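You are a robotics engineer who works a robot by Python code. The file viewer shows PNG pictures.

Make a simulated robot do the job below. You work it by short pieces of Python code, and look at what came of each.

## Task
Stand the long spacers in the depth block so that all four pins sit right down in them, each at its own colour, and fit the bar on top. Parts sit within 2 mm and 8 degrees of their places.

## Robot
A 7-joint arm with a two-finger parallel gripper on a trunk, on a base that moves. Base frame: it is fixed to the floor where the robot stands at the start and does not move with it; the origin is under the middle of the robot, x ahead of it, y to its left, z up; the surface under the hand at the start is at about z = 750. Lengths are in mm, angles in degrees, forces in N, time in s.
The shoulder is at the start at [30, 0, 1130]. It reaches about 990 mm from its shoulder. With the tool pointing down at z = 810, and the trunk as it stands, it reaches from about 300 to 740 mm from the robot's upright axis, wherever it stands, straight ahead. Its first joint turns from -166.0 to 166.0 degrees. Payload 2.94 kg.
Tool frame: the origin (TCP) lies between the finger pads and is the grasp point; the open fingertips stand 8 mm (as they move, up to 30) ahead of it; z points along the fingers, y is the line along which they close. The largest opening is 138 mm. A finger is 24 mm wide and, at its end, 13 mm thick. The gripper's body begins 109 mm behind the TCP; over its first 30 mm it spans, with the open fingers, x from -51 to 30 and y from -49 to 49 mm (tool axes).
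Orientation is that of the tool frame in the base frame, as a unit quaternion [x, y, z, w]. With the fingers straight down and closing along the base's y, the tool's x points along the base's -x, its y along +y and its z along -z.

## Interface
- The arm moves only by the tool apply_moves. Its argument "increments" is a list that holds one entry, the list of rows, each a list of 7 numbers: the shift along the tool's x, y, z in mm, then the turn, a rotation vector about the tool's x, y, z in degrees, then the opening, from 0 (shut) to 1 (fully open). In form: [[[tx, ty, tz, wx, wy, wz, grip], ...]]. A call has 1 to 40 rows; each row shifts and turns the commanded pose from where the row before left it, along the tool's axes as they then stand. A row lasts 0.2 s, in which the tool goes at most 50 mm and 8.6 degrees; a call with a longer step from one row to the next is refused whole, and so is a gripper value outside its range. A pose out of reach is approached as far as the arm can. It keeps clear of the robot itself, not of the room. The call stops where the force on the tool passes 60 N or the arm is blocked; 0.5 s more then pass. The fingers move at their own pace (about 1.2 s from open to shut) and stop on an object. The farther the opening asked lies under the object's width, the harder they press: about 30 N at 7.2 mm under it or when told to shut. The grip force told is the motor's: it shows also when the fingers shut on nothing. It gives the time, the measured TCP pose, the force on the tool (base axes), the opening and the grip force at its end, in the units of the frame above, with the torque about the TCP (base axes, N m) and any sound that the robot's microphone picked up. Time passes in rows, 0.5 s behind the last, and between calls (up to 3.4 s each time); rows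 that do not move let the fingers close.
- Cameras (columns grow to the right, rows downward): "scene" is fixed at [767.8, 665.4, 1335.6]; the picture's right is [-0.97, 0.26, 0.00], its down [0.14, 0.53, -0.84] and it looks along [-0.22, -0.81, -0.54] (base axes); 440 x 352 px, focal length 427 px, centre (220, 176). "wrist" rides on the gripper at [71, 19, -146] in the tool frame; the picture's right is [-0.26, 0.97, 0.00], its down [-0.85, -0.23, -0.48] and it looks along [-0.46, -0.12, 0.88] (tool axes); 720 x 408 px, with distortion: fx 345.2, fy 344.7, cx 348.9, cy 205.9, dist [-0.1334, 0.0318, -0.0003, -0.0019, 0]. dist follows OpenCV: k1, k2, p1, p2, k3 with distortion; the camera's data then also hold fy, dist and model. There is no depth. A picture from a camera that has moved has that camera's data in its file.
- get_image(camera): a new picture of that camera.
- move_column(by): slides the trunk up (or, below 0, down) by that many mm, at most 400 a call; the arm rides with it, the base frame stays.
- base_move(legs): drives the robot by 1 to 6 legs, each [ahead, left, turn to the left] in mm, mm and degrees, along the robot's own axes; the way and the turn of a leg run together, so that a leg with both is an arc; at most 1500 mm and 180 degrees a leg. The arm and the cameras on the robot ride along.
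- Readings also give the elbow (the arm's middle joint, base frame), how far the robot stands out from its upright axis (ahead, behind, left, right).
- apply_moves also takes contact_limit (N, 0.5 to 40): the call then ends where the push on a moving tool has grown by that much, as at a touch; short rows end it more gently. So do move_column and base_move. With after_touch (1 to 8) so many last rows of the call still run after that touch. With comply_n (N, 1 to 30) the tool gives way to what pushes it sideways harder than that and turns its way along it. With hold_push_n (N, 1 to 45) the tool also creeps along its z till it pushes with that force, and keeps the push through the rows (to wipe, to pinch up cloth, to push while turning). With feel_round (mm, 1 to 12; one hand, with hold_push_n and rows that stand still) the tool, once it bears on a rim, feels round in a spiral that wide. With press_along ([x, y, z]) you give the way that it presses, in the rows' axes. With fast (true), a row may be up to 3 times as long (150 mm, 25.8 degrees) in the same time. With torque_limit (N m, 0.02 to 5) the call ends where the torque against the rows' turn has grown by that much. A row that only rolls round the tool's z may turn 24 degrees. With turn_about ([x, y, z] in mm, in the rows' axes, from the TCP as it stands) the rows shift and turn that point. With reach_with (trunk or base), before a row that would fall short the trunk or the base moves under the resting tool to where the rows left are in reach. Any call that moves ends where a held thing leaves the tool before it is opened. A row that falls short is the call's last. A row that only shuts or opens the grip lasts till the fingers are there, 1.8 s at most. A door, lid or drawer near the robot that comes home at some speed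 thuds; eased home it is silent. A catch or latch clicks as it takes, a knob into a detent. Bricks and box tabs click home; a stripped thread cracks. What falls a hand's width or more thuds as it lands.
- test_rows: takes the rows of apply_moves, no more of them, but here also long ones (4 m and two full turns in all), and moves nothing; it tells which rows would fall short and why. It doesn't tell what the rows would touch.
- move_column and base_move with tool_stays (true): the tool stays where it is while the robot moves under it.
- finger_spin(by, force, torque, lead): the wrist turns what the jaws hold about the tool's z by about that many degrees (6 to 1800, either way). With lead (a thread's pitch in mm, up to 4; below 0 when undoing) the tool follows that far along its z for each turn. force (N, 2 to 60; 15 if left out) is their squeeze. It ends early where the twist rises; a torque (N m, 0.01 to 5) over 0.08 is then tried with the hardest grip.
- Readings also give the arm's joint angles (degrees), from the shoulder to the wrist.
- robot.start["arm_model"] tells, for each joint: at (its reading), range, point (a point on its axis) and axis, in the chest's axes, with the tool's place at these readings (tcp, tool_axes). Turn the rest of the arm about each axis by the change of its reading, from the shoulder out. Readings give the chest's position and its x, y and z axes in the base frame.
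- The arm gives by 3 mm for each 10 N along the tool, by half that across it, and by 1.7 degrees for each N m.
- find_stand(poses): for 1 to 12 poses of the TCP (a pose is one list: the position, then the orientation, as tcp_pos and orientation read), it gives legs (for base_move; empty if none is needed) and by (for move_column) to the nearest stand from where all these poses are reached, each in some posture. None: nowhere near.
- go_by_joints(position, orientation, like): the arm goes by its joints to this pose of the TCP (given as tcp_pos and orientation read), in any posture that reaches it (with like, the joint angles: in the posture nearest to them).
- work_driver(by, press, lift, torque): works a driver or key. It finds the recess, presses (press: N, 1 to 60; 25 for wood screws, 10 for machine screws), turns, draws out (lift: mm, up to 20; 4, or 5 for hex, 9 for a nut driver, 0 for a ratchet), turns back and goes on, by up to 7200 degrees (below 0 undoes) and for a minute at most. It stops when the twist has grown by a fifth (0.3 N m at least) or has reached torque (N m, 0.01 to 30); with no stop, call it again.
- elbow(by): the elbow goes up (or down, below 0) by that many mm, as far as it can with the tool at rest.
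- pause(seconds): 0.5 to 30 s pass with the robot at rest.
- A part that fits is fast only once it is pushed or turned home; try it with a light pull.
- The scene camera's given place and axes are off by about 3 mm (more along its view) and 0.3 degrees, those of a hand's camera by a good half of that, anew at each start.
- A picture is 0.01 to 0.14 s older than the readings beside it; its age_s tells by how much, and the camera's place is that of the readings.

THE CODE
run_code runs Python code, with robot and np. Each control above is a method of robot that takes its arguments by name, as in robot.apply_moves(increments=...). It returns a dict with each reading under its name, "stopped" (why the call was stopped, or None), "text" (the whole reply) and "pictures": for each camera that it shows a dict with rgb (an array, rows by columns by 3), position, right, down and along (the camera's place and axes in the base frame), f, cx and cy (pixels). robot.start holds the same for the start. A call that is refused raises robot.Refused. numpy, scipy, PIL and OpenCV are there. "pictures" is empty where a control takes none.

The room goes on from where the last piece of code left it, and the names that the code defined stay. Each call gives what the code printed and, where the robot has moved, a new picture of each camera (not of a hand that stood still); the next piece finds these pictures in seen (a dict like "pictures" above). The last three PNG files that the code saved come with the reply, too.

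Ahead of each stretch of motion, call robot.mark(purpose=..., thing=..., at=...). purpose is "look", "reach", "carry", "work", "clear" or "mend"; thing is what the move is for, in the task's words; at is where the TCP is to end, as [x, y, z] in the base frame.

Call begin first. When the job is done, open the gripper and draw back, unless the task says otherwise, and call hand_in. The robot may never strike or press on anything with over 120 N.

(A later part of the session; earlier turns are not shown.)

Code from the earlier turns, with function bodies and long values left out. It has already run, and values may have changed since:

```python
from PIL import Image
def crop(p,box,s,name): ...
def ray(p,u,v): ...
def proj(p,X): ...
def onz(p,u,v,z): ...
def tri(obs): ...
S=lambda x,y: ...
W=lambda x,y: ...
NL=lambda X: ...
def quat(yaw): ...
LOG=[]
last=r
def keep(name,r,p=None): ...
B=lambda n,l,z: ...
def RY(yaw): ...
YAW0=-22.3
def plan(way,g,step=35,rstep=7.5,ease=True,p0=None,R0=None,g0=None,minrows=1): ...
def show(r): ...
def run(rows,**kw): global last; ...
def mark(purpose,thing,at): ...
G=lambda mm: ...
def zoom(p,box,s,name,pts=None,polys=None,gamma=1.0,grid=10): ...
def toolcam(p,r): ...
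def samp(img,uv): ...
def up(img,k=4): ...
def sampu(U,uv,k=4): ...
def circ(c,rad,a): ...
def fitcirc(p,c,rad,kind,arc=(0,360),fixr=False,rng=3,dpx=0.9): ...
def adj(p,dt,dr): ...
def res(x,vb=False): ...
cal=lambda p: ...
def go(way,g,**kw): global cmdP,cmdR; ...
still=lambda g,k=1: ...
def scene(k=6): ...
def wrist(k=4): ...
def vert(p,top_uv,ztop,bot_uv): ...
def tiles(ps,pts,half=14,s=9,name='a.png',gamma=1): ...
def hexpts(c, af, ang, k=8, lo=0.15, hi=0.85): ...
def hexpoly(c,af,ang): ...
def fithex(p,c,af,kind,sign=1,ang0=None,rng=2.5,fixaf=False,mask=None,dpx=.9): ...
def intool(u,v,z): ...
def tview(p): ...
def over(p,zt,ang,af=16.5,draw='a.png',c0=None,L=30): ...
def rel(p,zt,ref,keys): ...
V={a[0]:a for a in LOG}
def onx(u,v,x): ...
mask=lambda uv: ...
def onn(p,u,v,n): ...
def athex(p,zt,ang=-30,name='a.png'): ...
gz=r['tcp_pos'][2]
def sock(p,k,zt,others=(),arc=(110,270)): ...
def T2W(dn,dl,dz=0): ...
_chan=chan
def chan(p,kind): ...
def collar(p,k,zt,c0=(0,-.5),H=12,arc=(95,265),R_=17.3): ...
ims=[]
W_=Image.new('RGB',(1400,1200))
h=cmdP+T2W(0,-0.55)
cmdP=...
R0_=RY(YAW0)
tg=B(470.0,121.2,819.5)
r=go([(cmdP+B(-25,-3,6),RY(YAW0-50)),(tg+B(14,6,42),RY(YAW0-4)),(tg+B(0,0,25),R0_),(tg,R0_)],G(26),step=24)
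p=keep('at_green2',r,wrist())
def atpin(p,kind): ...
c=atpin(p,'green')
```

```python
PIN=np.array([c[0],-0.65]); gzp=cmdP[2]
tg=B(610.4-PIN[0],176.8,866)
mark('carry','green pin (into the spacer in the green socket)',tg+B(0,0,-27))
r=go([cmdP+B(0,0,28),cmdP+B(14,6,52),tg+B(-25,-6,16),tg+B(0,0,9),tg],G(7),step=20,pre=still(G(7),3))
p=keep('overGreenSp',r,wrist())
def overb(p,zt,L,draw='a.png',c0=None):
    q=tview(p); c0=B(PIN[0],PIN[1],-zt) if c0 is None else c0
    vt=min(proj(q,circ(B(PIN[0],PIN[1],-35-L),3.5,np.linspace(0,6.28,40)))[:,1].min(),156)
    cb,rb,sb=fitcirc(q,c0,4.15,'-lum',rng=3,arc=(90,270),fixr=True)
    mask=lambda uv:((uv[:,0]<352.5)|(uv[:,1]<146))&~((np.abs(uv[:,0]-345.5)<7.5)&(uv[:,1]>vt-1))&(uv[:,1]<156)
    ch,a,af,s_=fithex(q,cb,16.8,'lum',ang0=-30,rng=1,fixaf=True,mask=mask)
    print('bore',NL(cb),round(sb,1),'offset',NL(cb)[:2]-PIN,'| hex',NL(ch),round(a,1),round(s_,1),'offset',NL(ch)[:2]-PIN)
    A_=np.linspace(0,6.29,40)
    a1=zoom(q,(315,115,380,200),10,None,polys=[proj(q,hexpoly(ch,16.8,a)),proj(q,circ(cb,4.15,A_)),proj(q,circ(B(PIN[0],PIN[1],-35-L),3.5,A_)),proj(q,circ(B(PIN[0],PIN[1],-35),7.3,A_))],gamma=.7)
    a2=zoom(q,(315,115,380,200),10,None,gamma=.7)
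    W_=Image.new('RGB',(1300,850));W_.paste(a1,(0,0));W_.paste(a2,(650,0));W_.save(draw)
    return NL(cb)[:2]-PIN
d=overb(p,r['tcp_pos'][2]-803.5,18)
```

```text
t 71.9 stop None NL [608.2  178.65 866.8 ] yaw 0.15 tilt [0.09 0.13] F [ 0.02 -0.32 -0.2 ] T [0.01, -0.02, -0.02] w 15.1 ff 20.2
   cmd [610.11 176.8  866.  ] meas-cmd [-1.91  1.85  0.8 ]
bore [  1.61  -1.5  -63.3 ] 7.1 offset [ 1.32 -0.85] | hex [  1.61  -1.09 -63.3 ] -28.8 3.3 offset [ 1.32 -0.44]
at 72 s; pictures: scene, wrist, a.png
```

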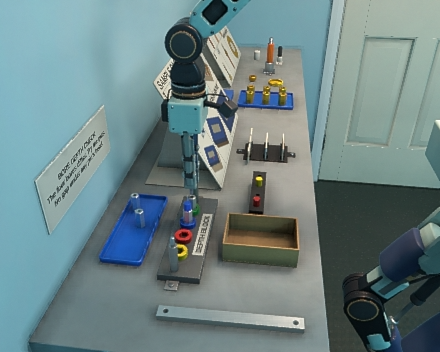

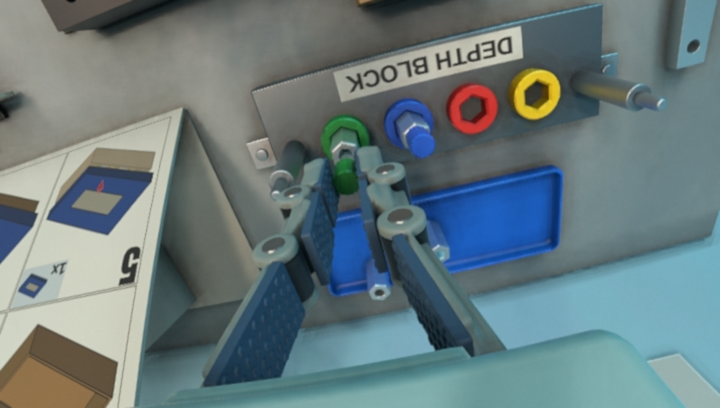

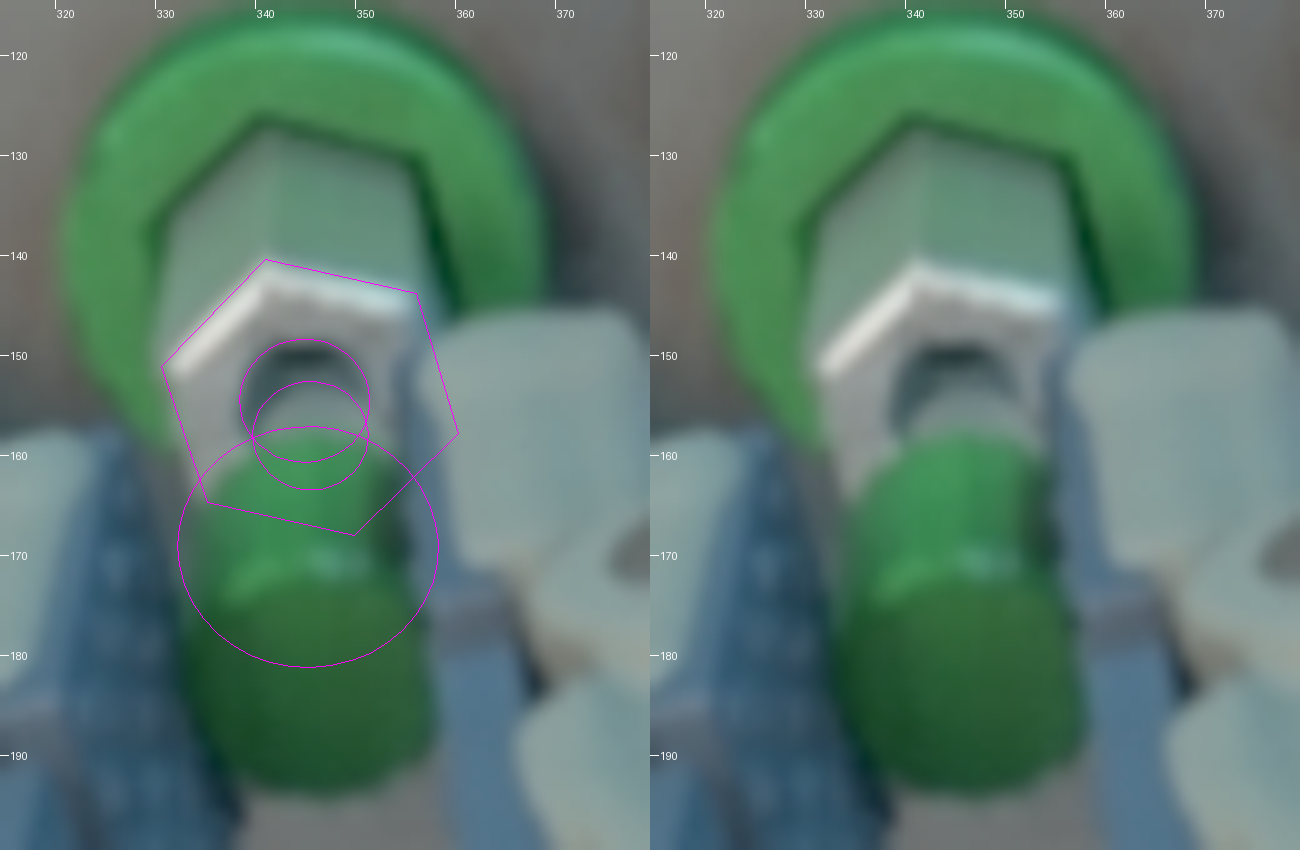

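```python
PIN=np.array([0.55,-0.4])
r=go([cmdP+B(1.05,-0.95,-7.5)],G(7),step=4)
p=keep('nearGreenSp',r,wrist())
d=overb(p,r['tcp_pos'][2]-803.5,18)
```

```text
t 73.0 stop None NL [610.04 175.73 859.3 ] yaw 0.15 tilt [0.09 0.13] F [0.22 0.52 0.  ] T [0.0, 0.03, 0.0] w 15.1 ff 20.2
   cmd [611.16 175.85 858.5 ] meas-cmd [-1.12 -0.12  0.8 ]
bore [ -2.83   0.93 -55.8 ] 6.6 offset [-3.38  1.33] | hex [ -6.39   1.76 -55.8 ] -22.8 3.3 offset [-6.94  2.16]
at 73 s; pictures: scene, wrist, a.png
```

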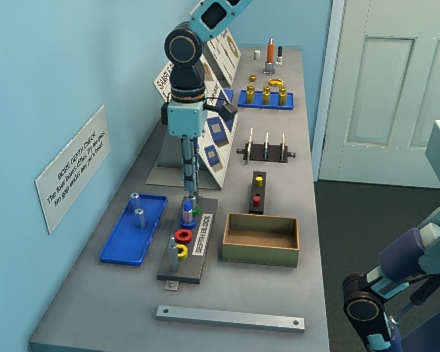

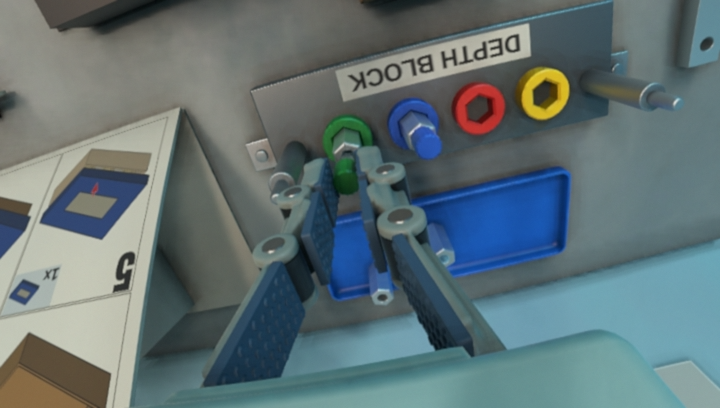

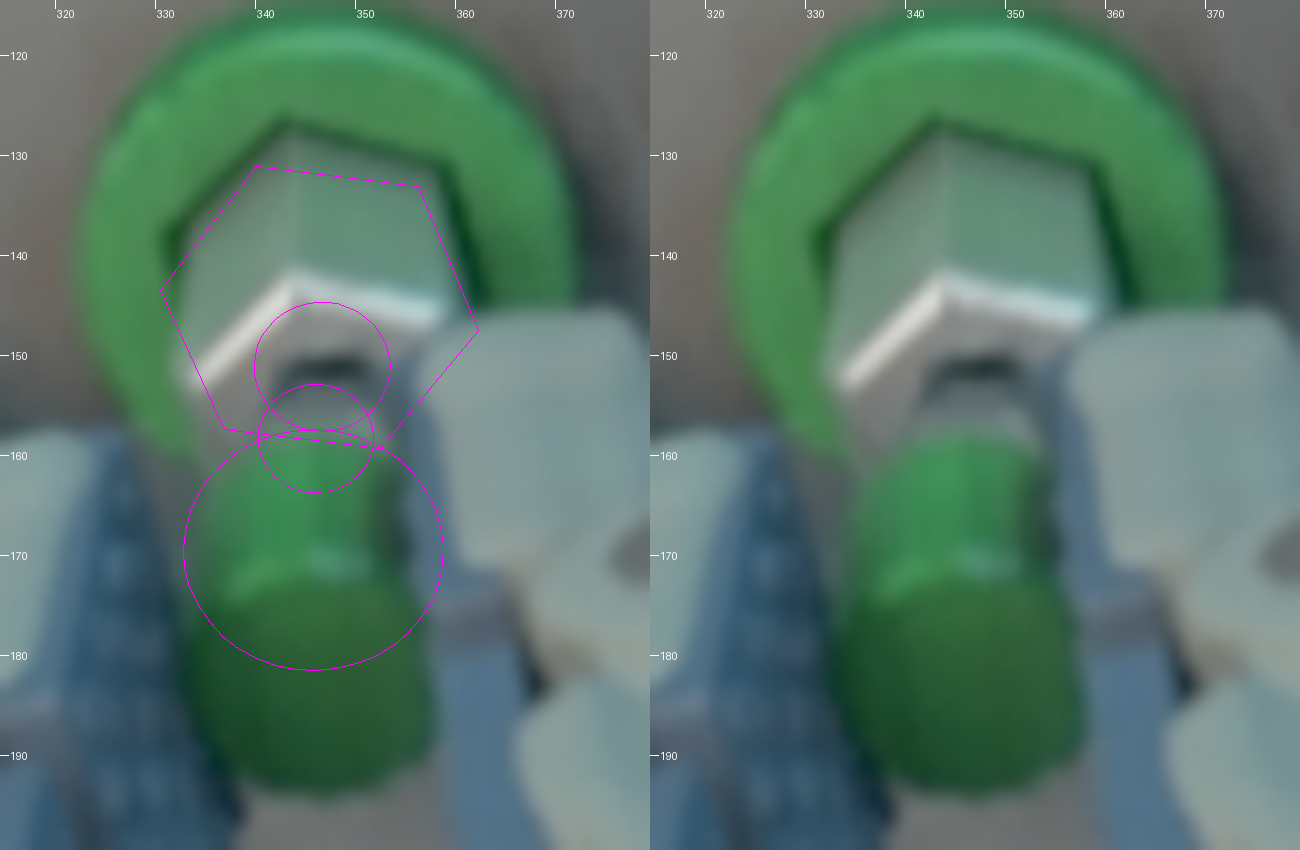

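```python
q=tview(p); print(NL(onz(q,347,156,-55.8)))
h=cmdP+B(-0.2,0.5,0)
r=go([h+B(0,0,-1),h+B(0,0,-24)],G(7),step=2,ease=False,contact_limit=4)
if r['stopped']: cmdP=np.array([h[0],h[1],r['tcp_pos'][2]-.5])
print('head underside z',r['tcp_pos'][2]-35.3)
p=keep('inGreenSp',r,wrist())
zoom(p,(300,110,460,210),8,'a.png',gamma=.8)
```

```text
[  0.19   0.27 -55.8 ]
t 76.0 stop stopped in row 13: the force on the tool changed by as much as was asked; the commanded pose now lies on the row's line, as far along as the tool got NL [610.68 177.07 840.5 ] yaw 0.15 tilt [0.09 0.13] F [-0.28 -0.11  0.5 ] T [0.0, 0.04, -0.01] w 15.1 ff 19.8
clock: 76.0
tcp_pos: [632.2, -67.9, 840.5]
orientation: [0.192, 0.981, 0.001, 0.001]
wrist_force: [-0.3, 0.0, 0.5]
wrist_torque: [0.0, 0.04, -0.01]
width: 15.1
finger_force: 19.8
joint angles: [5.1, 46.9, 3.3, 91.5, -3.3, 41.7, -0.8]
elbow: [393.6, 36.1, 1352.1]
joints allow a turn about the tool's z of: [210.0, -210.0]
trunk travel left (down, up): [-350.0, 104.0]
robot x, y, heading: [113.8, 178.7, -22.7]
stands out: [625.0, 283.0, 283.0, 283.0]
chest position: [112.7, 177.0, 1130.2]
chest axes: [[0.9236, -0.3835, 0.0001], [0.3835, 0.9236, 0.0], [-0.0001, 0.0, 1.0]]
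stopped in row 13: the force on the tool changed by as much as was asked; the commanded pose now lies on the row's line, as far along as the tool got
   cmd [610.68 177.07 840.5 ] meas-cmd [0. 0. 0.]
head underside z 805.2
at 76 s; pictures: scene, wrist, a.png
```

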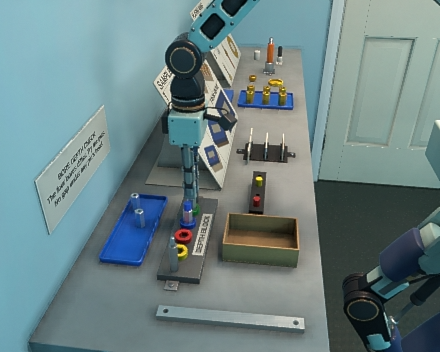

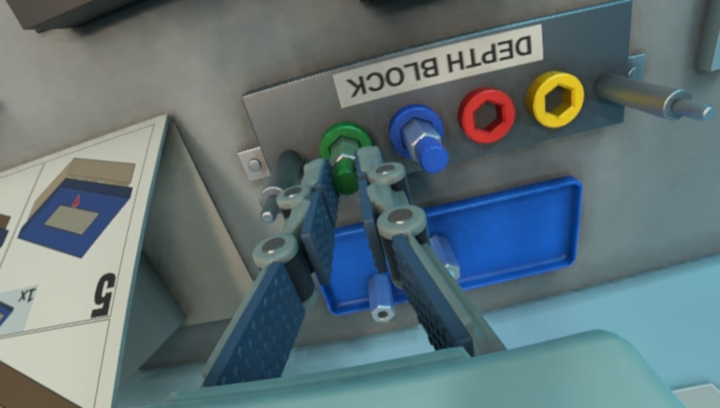

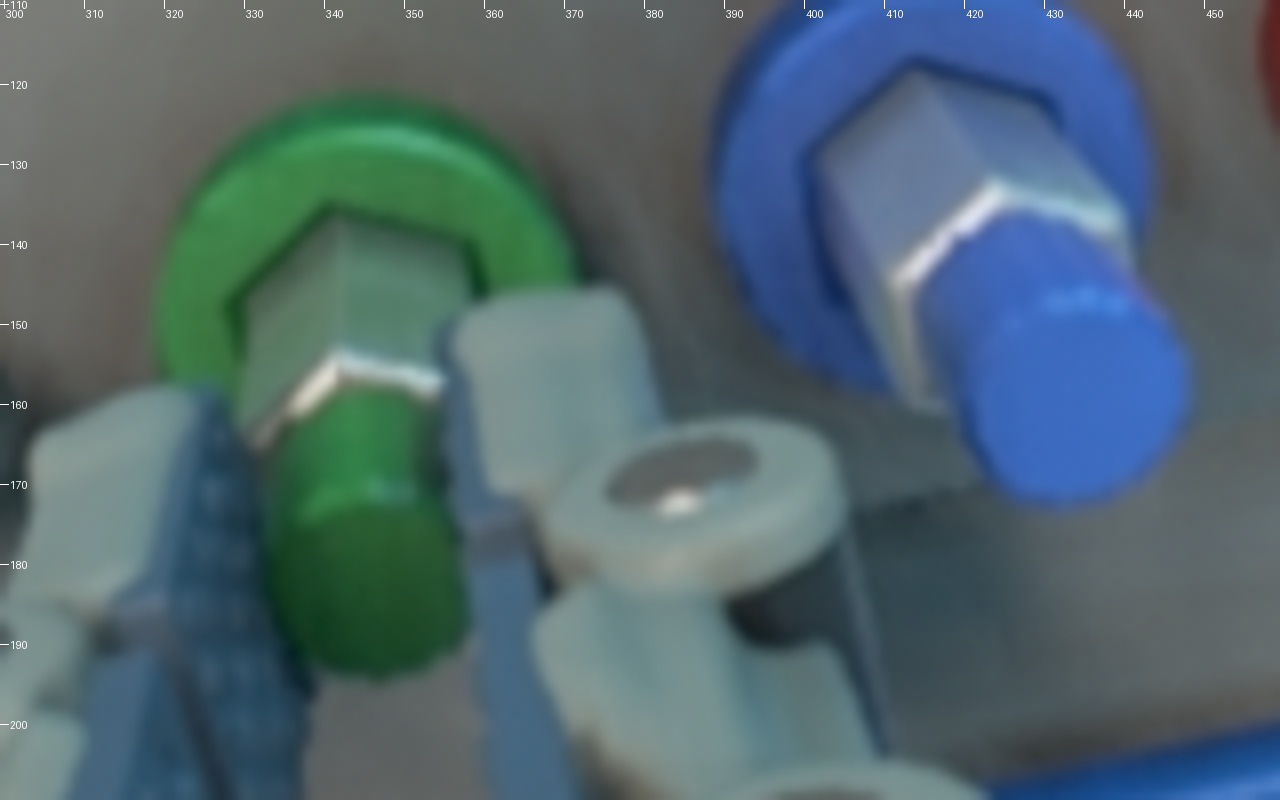

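```python
mark('clear','green pin',cmdP+B(0,0,38))
r=go([cmdP+B(0,0,36)],G(22),step=16,pre=still(G(22)))
keep('relGreenPin',r)
tg=B(470.3,81.1,819.3)
mark('reach','yellow pin',tg)
r=go([cmdP+B(-25,-8,4),tg+B(14,10,42),tg+B(0,0,25),tg],G(26),step=24)
p=keep('at_yellow2',r,wrist())
c=atpin(p,'yellow')
```

```text
t 77.7 stop None NL [610.85 177.46 875.8 ] yaw 0.15 tilt [0.09 0.13] F [-0.53 -0.54 -0.1 ] T [-0.06, -0.05, -0.02] w 22.0 ff 0.0
   cmd [610.96 176.35 876.  ] meas-cmd [-0.11  1.11 -0.2 ]
t 80.1 stop None NL [469.1   83.23 818.8 ] yaw 0.15 tilt [0.09 0.13] F [-0.23 -0.74  0.1 ] T [0.02, 0.02, -0.01] w 25.9 ff 0.0
   cmd [470.3  81.1 819.3] meas-cmd [-1.2   2.13 -0.5 ]
head [  1.1   -1.42 -16.9 ] 7.37 7.4
at 80 s; pictures: scene, wrist, a.png
```

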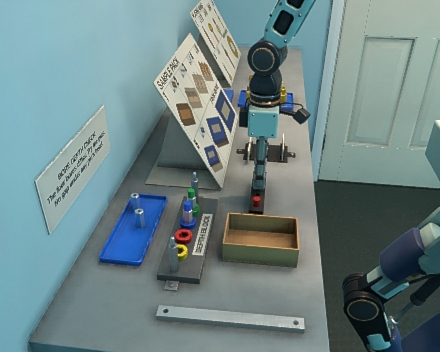

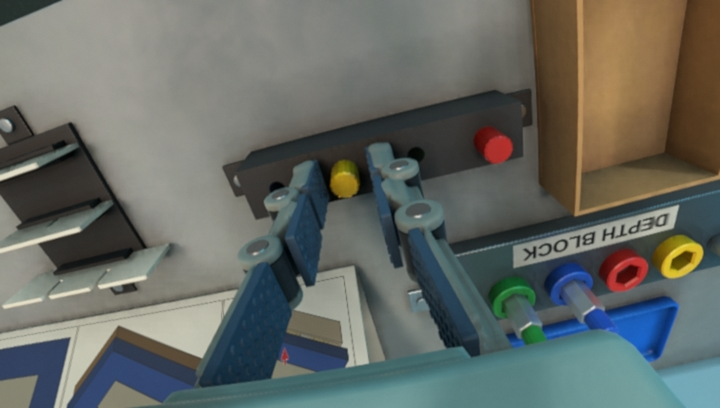

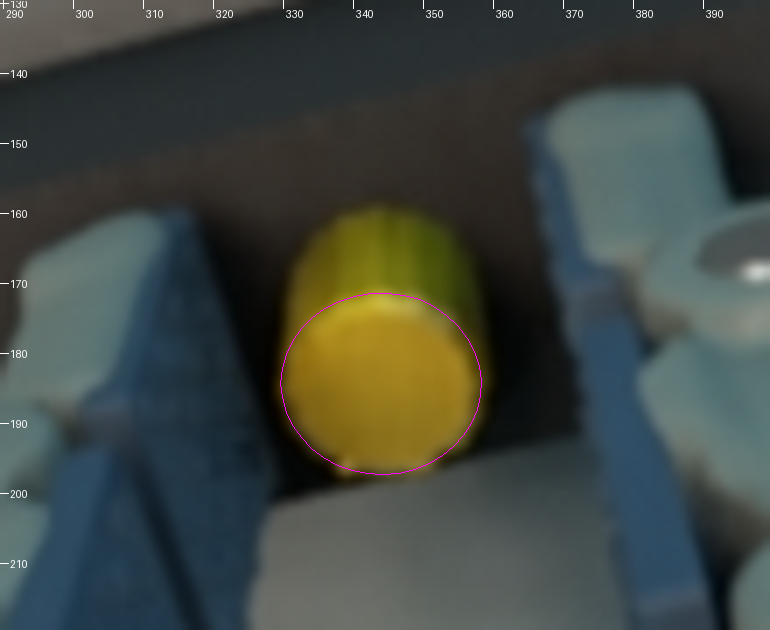

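```python
r=go([cmdP+B(0.9,-0.9,0)],G(20),post=still(G(7)))
keep('grip_yellow2',r)
RB=RY(YAW0+9.6); tg=B(741.3,170.6,865)
mark('carry','yellow pin (try it in the rear spacer)',tg+B(0,0,-38))
r=go([cmdP+B(0,0,34),cmdP+B(12,16,66),(B(540,160,900),RY(YAW0+3)),(B(630,185,900),RY(YAW0+6)),(tg+B(-20,3,22),RB),(tg+B(0,0,10),RB),(tg,RB)],G(7),step=27)
p=keep('overB',r,wrist())
PIN=np.array([0.3,-0.45])
d=overb(p,r['tcp_pos'][2]-792,24)
```

```text
t 80.8 stop None NL [470.76  80.77 818.1 ] yaw 0.15 tilt [0.09 0.13] F [ 0.89 -0.07  0.6 ] T [0.02, -0.02, 0.03] w 15.1 ff 18.4
   cmd [471.2  80.2 819.3] meas-cmd [-0.44  0.57 -1.2 ]
t 84.4 stop None NL [740.99 173.23 865.1 ] yaw 9.67 tilt [0.27 0.31] F [ 0.71 -0.14 -0.8 ] T [-0.03, -0.01, 0.02] w 15.1 ff 18.3
   cmd [741.3 170.6 865. ] meas-cmd [-0.31  2.63  0.1 ]
bore [ -1.15  -1.96 -73.1 ] 7.7 offset [-1.45 -1.51] | hex [ -1.36  -1.54 -73.1 ] -31.7 4.9 offset [-1.66 -1.09]
at 84 s; pictures: scene, wrist, a.png
```

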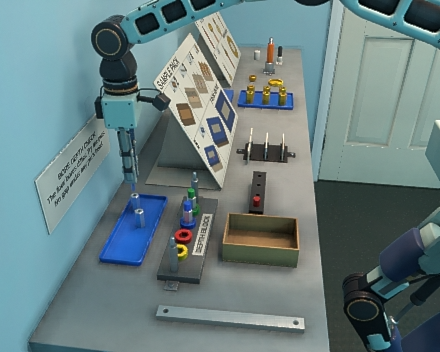

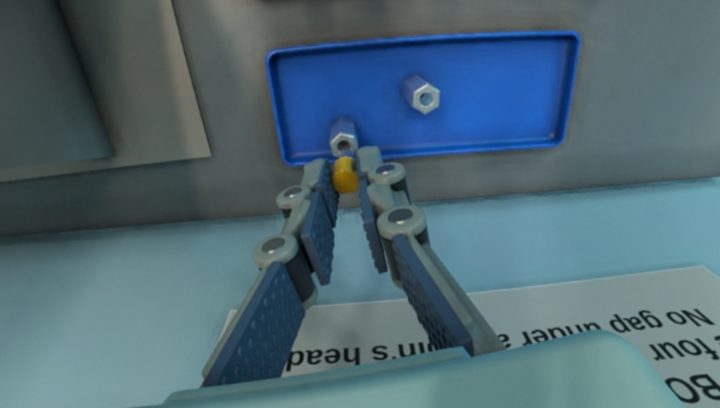

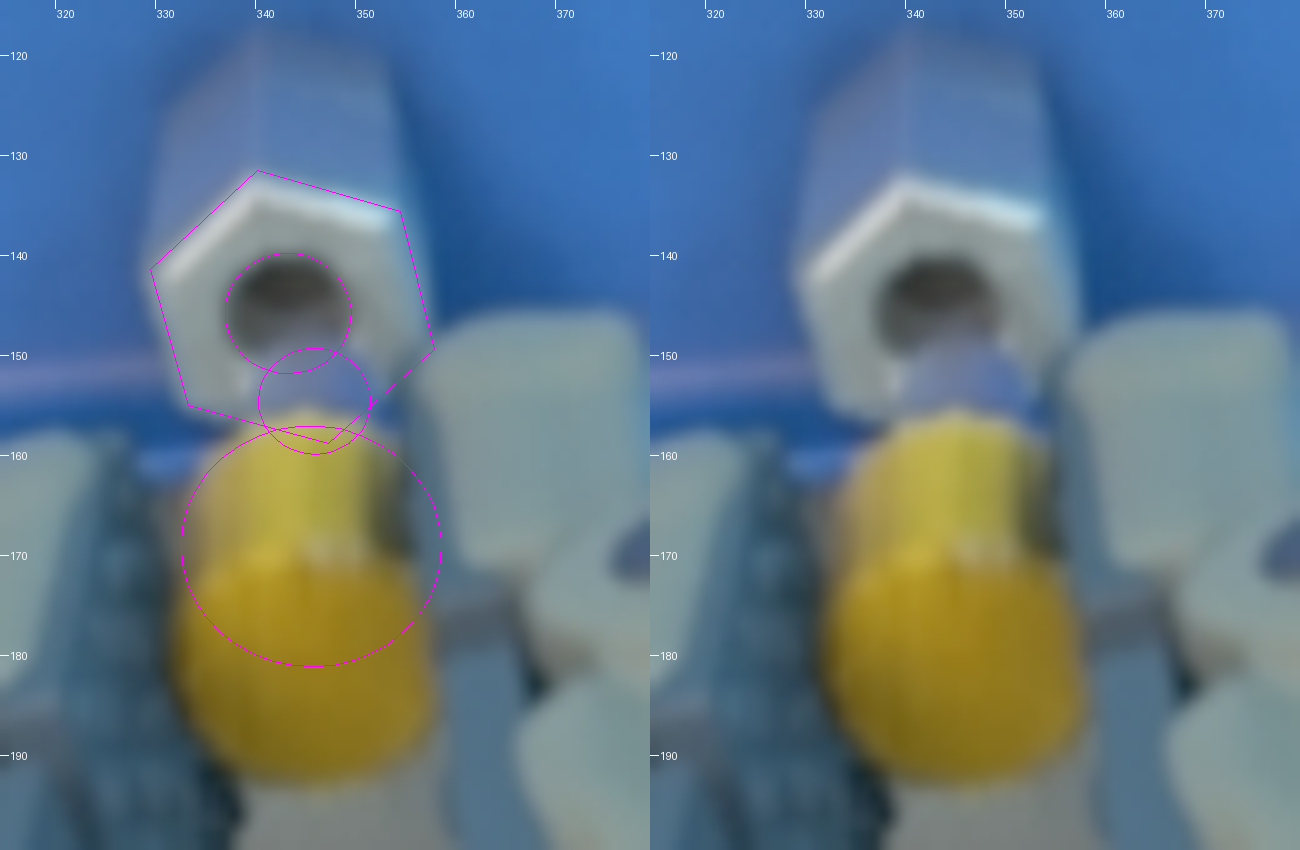

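```python
PIN=np.array([-0.4,-0.45])
def refC(p,zt):
    q=tview(p); c0=onz(q,426,99,-zt) if 'cC' not in globals() else np.array([cC[0],cC[1],-zt])
    c,a,af,s_=fithex(q,c0,16.6,'red',rng=3); return c,a,af,s_
cC,aC,_,_=refC(p,last['tcp_pos'][2]-792); boreB=np.array([-1.2,-1.9]); print(NL(cC),aC)
r=go([cmdP+T2W(-0.8,-1.35,-11.5)],G(7),step=5)
p=keep('nearB',r,wrist())
c2,a2,_,_=refC(p,r['tcp_pos'][2]-792)
b=boreB+NL(c2-cC)[:2]; print('bore via ref',b,'offset',b-PIN)
q=tview(p); zt=r['tcp_pos'][2]-792
zoom(q,(315,115,380,200),10,'a.png',polys=[proj(q,hexpoly(B(*b,-zt),16.8,-30)),proj(q,circ(B(*b,-zt),4.15,np.linspace(0,6.29,40))),proj(q,circ(B(*PIN,-59),3.5,np.linspace(0,6.29,40)))],gamma=.7)
```

```text
[-17.72  56.36 -73.1 ] 16.017861463979703
t 85.6 stop None NL [742.23 171.25 853.5 ] yaw 9.67 tilt [0.27 0.31] F [-0.5 -0.1  0.5] T [0.02, 0.01, -0.02] w 15.1 ff 18.4
   cmd [740.74 169.14 853.5 ] meas-cmd [1.49 2.12 0.  ]
bore via ref [-1.39  0.71] offset [-0.99  1.16]
at 86 s; pictures: scene, wrist, a.png
```

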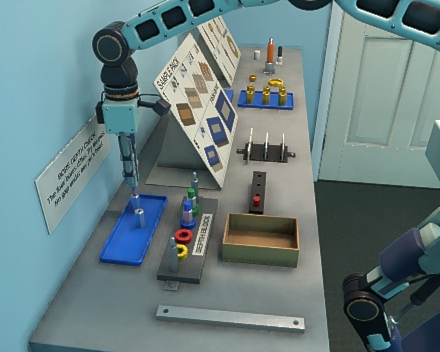

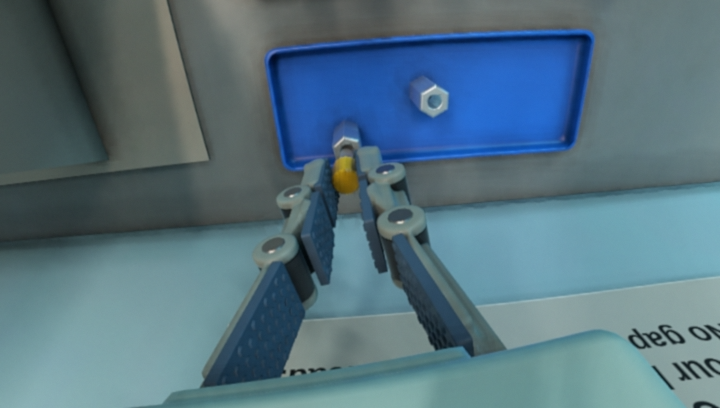

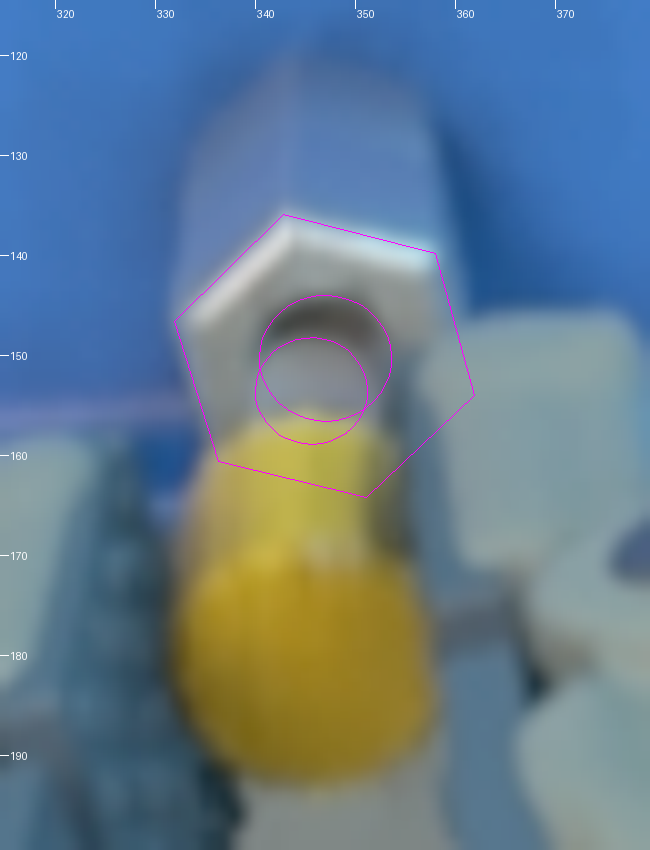

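```python
r=go([cmdP+T2W(-0.9,1.05,-0.8)],G(7),step=2,contact_limit=3)
p=keep('nearB2',r,wrist())
c2,a2,_,_=refC(p,r['tcp_pos'][2]-792)
b=boreB+NL(c2-cC)[:2]; print('bore via ref',b,'offset',b-PIN)
q=tview(p); zt=r['tcp_pos'][2]-792
zoom(q,(315,115,380,200),10,'a.png',polys=[proj(q,hexpoly(B(*b,-zt),16.8,-30)),proj(q,circ(B(*b,-zt),4.15,np.linspace(0,6.29,40))),proj(q,circ(B(*PIN,-59),3.5,np.linspace(0,6.29,40)))],gamma=.7)
```

```text
t 86.2 stop None NL [740.02 171.1  851.9 ] yaw 9.67 tilt [0.27 0.31] F [ 0.74 -0.23  0.  ] T [0.02, 0.0, 0.0] w 15.1 ff 18.0
   cmd [739.67 170.02 852.7 ] meas-cmd [ 0.35  1.08 -0.8 ]
bore via ref [-0.42 -0.61] offset [-0.02 -0.16]
at 86 s; pictures: scene, wrist, a.png
```

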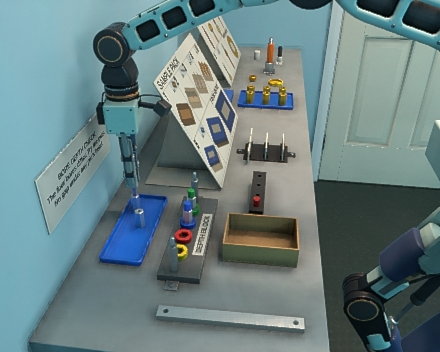

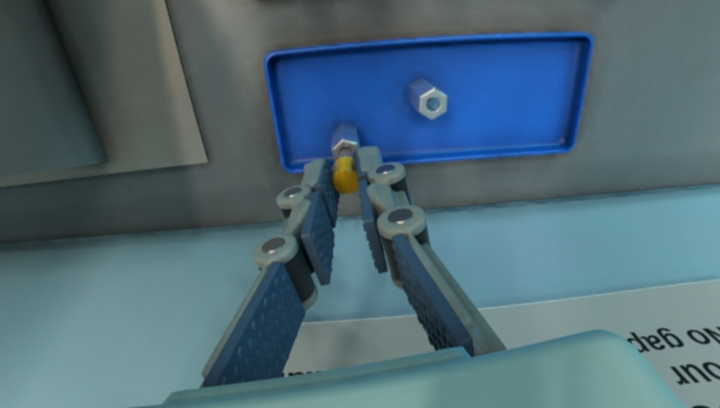

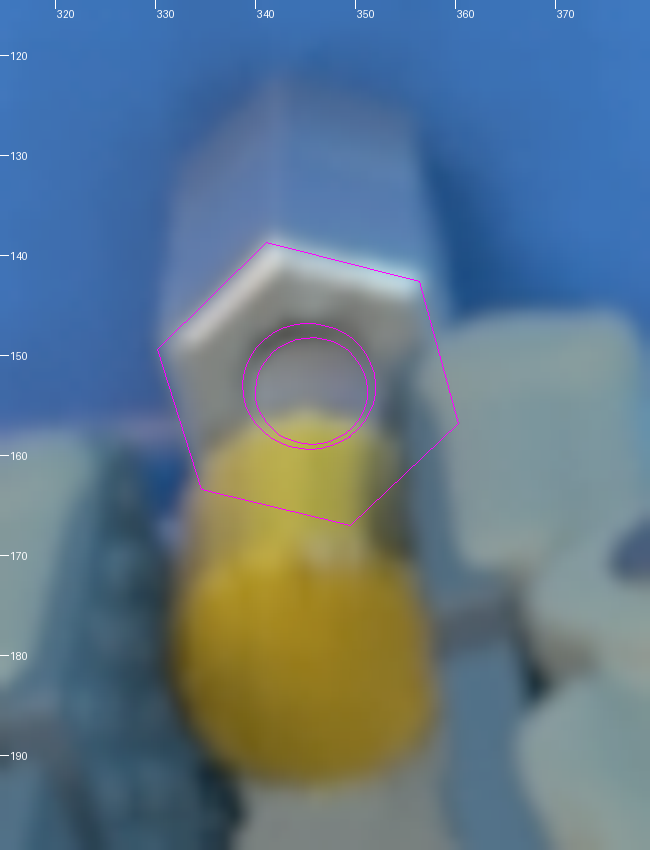

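```python
h=cmdP.copy()
r=go([h+B(0,0,-30)],G(7),step=2,ease=False,contact_limit=3)
if r['stopped']: cmdP=np.array([h[0],h[1],r['tcp_pos'][2]-.5])
print('head underside z',r['tcp_pos'][2]-34.3)
p=keep('inB',r,wrist())
zoom(p,(300,110,400,210),8,'a.png',gamma=.8)
```

```text
t 88.7 stop stopped in row 10: the force on the tool changed by as much as was asked; the commanded pose now lies on the row's line, as far along as the tool got NL [739.92 171.6  837.  ] yaw 9.67 tilt [0.27 0.31] F [-0.5 -0.1  0.9] T [-0.01, -0.02, 0.04] w 15.1 ff 18.4
clock: 88.7
tcp_pos: [749.7, -122.0, 837.0]
orientation: [0.11, 0.994, 0.002, 0.003]
wrist_force: [-0.5, 0.1, 0.9]
wrist_torque: [-0.01, -0.02, 0.04]
width: 15.1
finger_force: 18.4
joint angles: [4.9, 67.4, 5.3, 49.4, -5.2, 63.1, -10.3]
elbow: [449.1, 10.6, 1237.8]
joints allow a turn about the tool's z of: [200.0, -180.0]
trunk travel left (down, up): [-350.0, 104.0]
robot x, y, heading: [113.8, 178.7, -22.7]
stands out: [756.0, 283.0, 283.0, 283.0]
chest position: [112.7, 177.0, 1130.3]
chest axes: [[0.9236, -0.3835, 0.0], [0.3835, 0.9236, 0.0], [0.0, 0.0, 1.0]]
stopped in row 10: the force on the tool changed by as much as was asked; the commanded pose now lies on the row's line, as far along as the tool got
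   cmd [739.92 171.6  837.  ] meas-cmd [0. 0. 0.]
head underside z 802.7
at 89 s; pictures: scene, wrist, a.png
```

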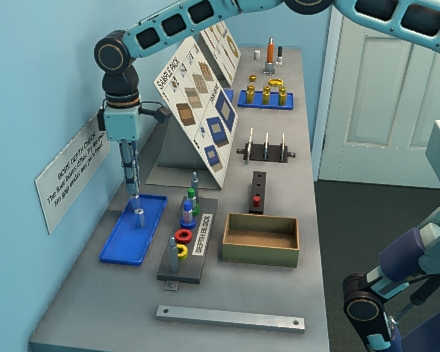

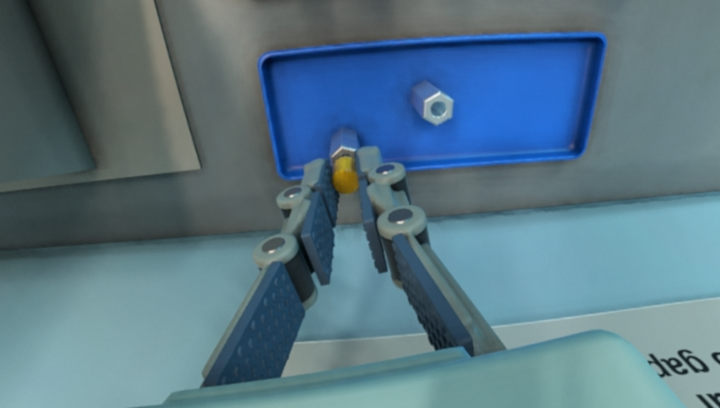

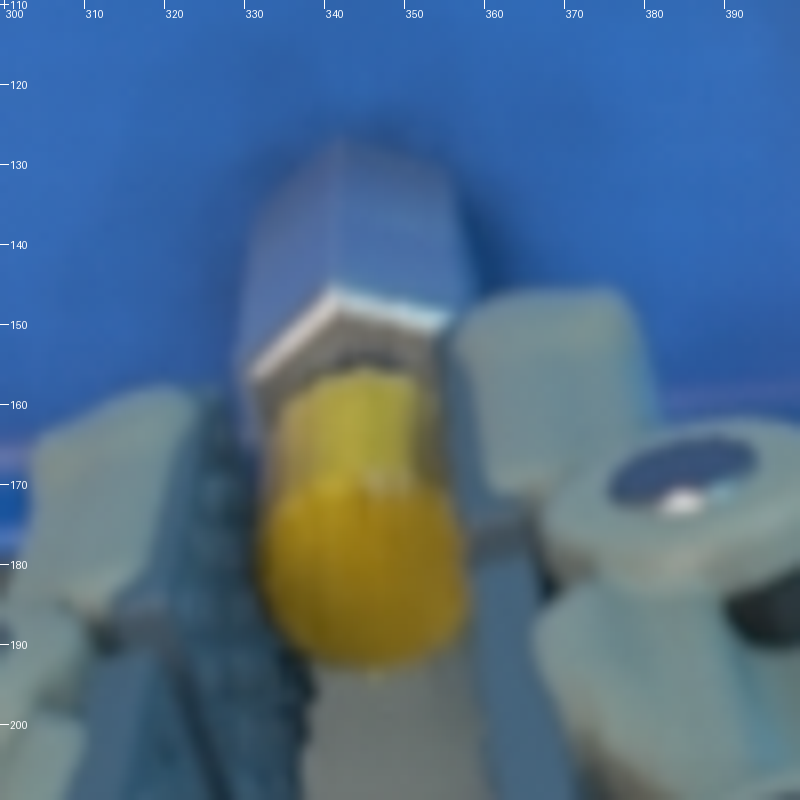

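```python
c2,a2,_,_=refC(p,last['tcp_pos'][2]-792); print(NL(c2),a2)
hovB=cmdP.copy()
posC=cmdP+T2W(*(NL(c2)[:2]-PIN)); yawC=9.6+a2+30-60; print(NL(posC),yawC)
mark('work','yellow pin (draw it out of the rear spacer)',cmdP+B(0,0,27))
r=go([cmdP+B(0,0,27)],G(7),step=7)
p=keep('outB',r,wrist())
d=overb(p,r['tcp_pos'][2]-792,24)
```

```text
[-17.52  57.27 -45.  ] 17.655762907834912
[713.17 224.08 836.5 ] -2.7442370921650863
t 90.2 stop None NL [739.07 173.95 865.3 ] yaw 9.67 tilt [-0.2  0.3] F [ 0.15 -0.37 -0.8 ] T [0.0, 0.02, 0.0] w 15.1 ff 18.1
   cmd [739.67 170.02 863.5 ] meas-cmd [-0.61  3.93  1.8 ]
bore [  0.54  -1.93 -73.3 ] 7.6 offset [ 0.94 -1.48] | hex [  0.48  -1.5  -73.3 ] -31.8 4.5 offset [ 0.88 -1.05]
at 90 s; pictures: scene, wrist, a.png
```

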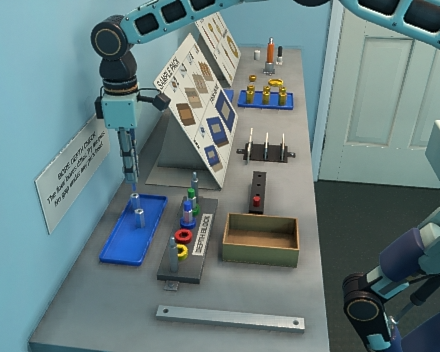

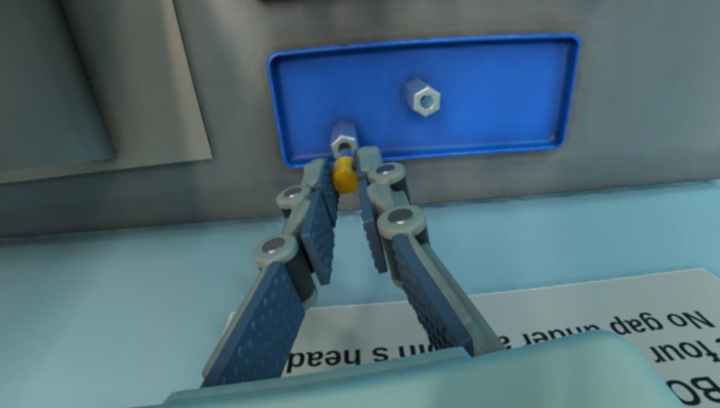

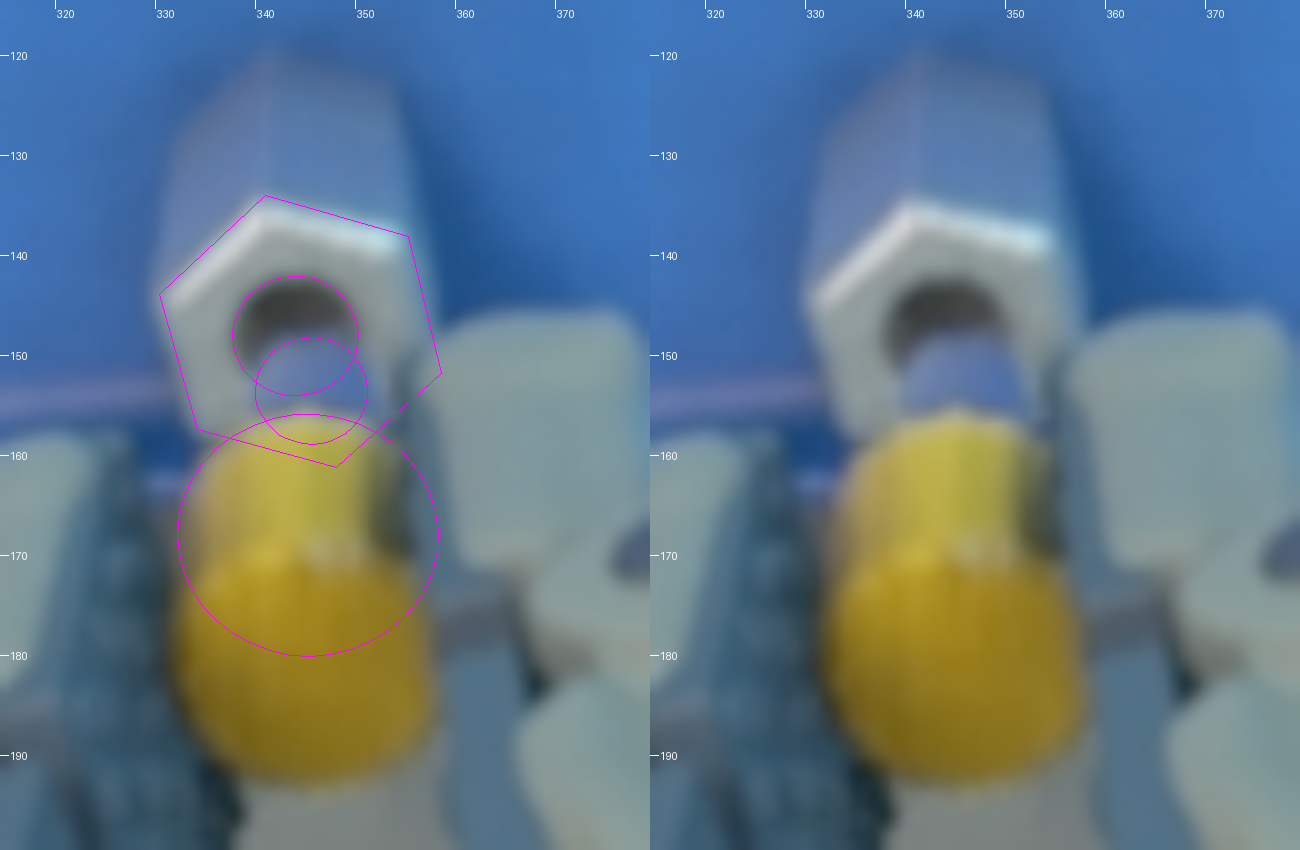

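```python
RC=RY(YAW0-3.4); tg=posC.copy(); tg[2]=857
mark('carry','yellow pin (into the last spacer)',tg+B(0,0,-30))
r=go([(tg+B(0,0,7),RC),(tg,RC)],G(7),step=12,post=still(G(7),2))
p=keep('overC',r,wrist())
d=overb(p,r['tcp_pos'][2]-792,24)
```

```text
t 92.1 stop None NL [712.88 225.15 859.1 ] yaw -2.77 tilt [-0.02  0.11] F [-0.2 -0.3 -0.5] T [-0.02, -0.01, -0.02] w 15.1 ff 18.0
   cmd [713.17 224.08 857.  ] meas-cmd [-0.28  1.07  2.1 ]
bore [ -2.27   0.05 -67.1 ] 6.2 offset [-1.87  0.5 ] | hex [ -3.5    0.33 -67.1 ] -29.2 2.8 offset [-3.1   0.78]
at 92 s; pictures: scene, wrist, a.png
```

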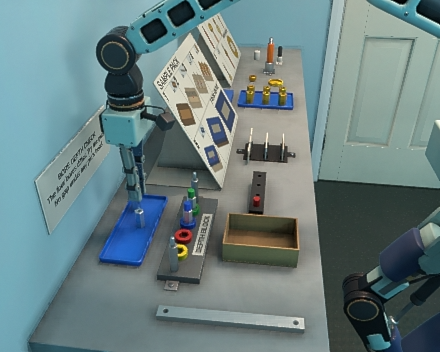

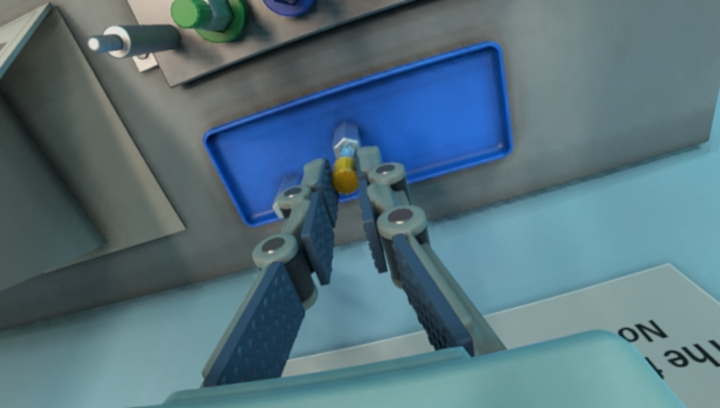

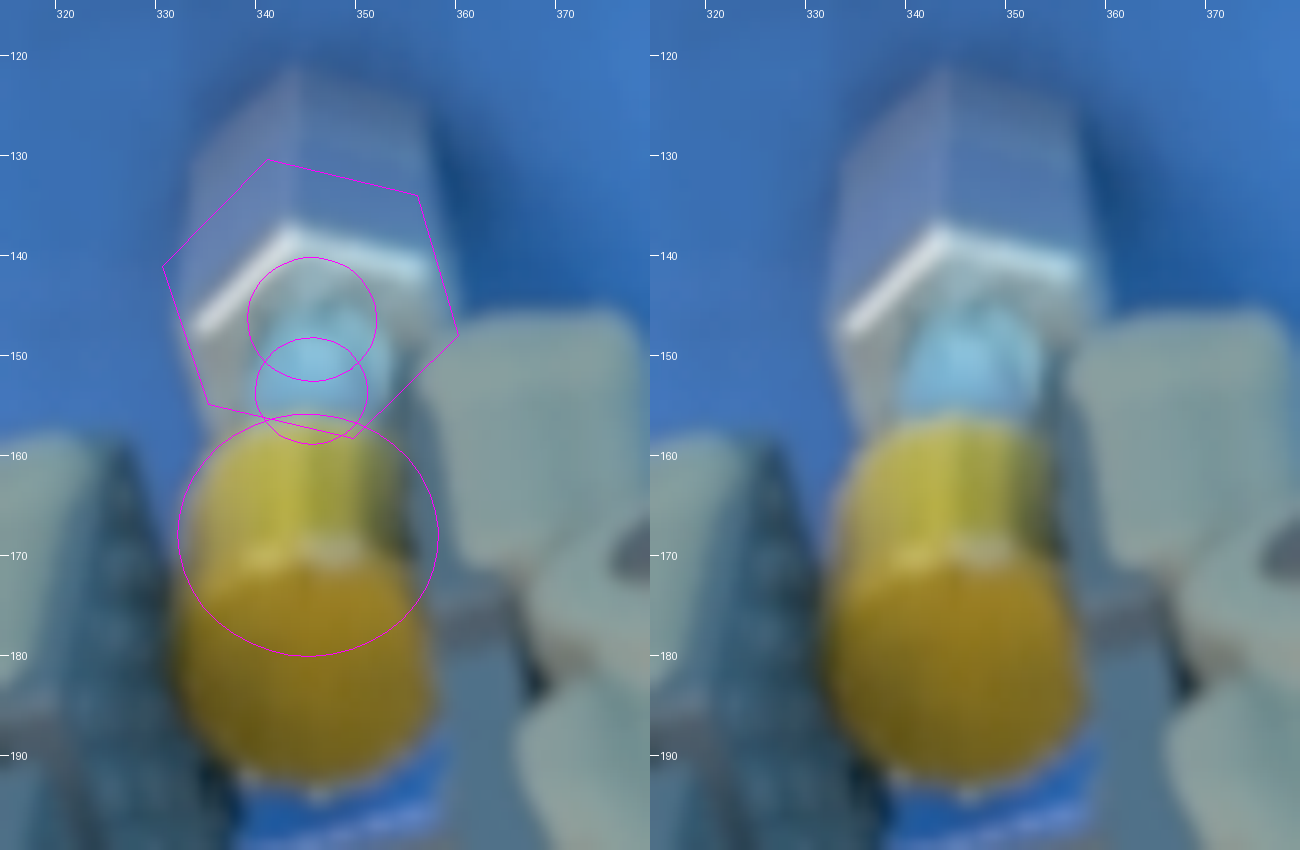

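```python
def hexonly(p,zt,c0,L=24):
    q=tview(p)
    vt=min(proj(q,circ(B(PIN[0],PIN[1],-35-L),3.5,np.linspace(0,6.28,40)))[:,1].min(),156)
    mask=lambda uv:((uv[:,0]<352.5)|(uv[:,1]<145))&~((np.abs(uv[:,0]-345.5)<7.5)&(uv[:,1]>vt-1))&(uv[:,1]<156)
    ch,a,af,s_=fithex(q,B(*c0,-zt),16.6,'red',ang0=-30,rng=1,fixaf=True,mask=mask)
    return ch,a,s_
V={a[0]:a for a in LOG}
for nm,c0 in (('overB',(-1.2,-1.9)),('nearB',(-1.4,.7)),('nearB2',(-.4,-.6)),('outB',(.5,-1.9)),('overC',(.5,.5))):
    ch,a,s_=hexonly(V[nm][1],V[nm][2]['tcp_pos'][2]-792,c0); print(nm,NL(ch),round(a,1),round(s_,1))
q=tview(p)
zoom(q,(315,115,380,200),10,'a.png',polys=[proj(q,hexpoly(ch,16.6,a)),proj(q,circ(ch,4.15,np.linspace(0,6.29,40)))],gamma=.8)
```

```text
overB [ -1.34  -1.81 -73.1 ] -31.8 5.2
nearB [ -1.54   0.75 -61.5 ] -31.2 4.3
nearB2 [ -0.74  -0.1  -59.9 ] -26.8 3.7
outB [  0.38  -1.69 -73.3 ] -28.3 4.8
overC [  0.8    0.13 -67.1 ] -30.9 4.1
at 92 s; pictures: a.png
```

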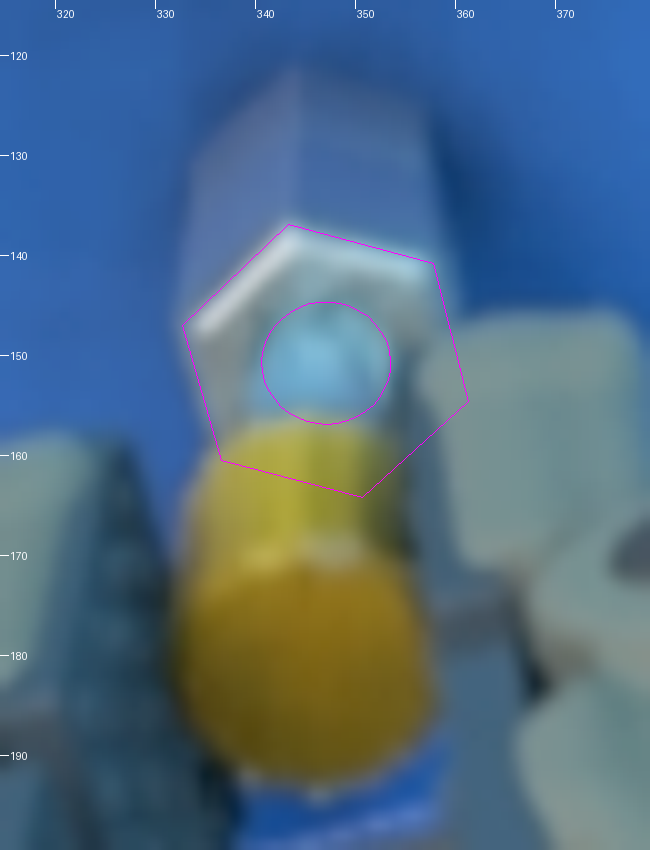

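```python
r=go([cmdP+T2W(1.05,0.5,-5)],G(7),step=2.5,contact_limit=3)
p=keep('nearC',r,wrist())
ch,a,s_=hexonly(p,r['tcp_pos'][2]-792,(-.5,-.4)); print(NL(ch),a,s_)
q=tview(p)
zoom(q,(315,115,380,200),10,'a.png',polys=[proj(q,hexpoly(ch,16.6,a)),proj(q,circ(ch,4.15,np.linspace(0,6.29,40))),proj(q,circ(B(*PIN,-59),3.5,np.linspace(0,6.29,40)))],gamma=.8)
```

```text
t 93.3 stop None NL [714.03 225.51 853.7 ] yaw -2.77 tilt [-0.02  0.11] F [-0.43  0.26 -0.5 ] T [0.02, -0.04, 0.02] w 15.1 ff 18.1
   cmd [714.25 224.51 852.  ] meas-cmd [-0.21  1.    1.7 ]
[ -0.53  -0.28 -61.7 ] -29.561752895876605 3.9349584579467773
at 93 s; pictures: scene, wrist, a.png
```

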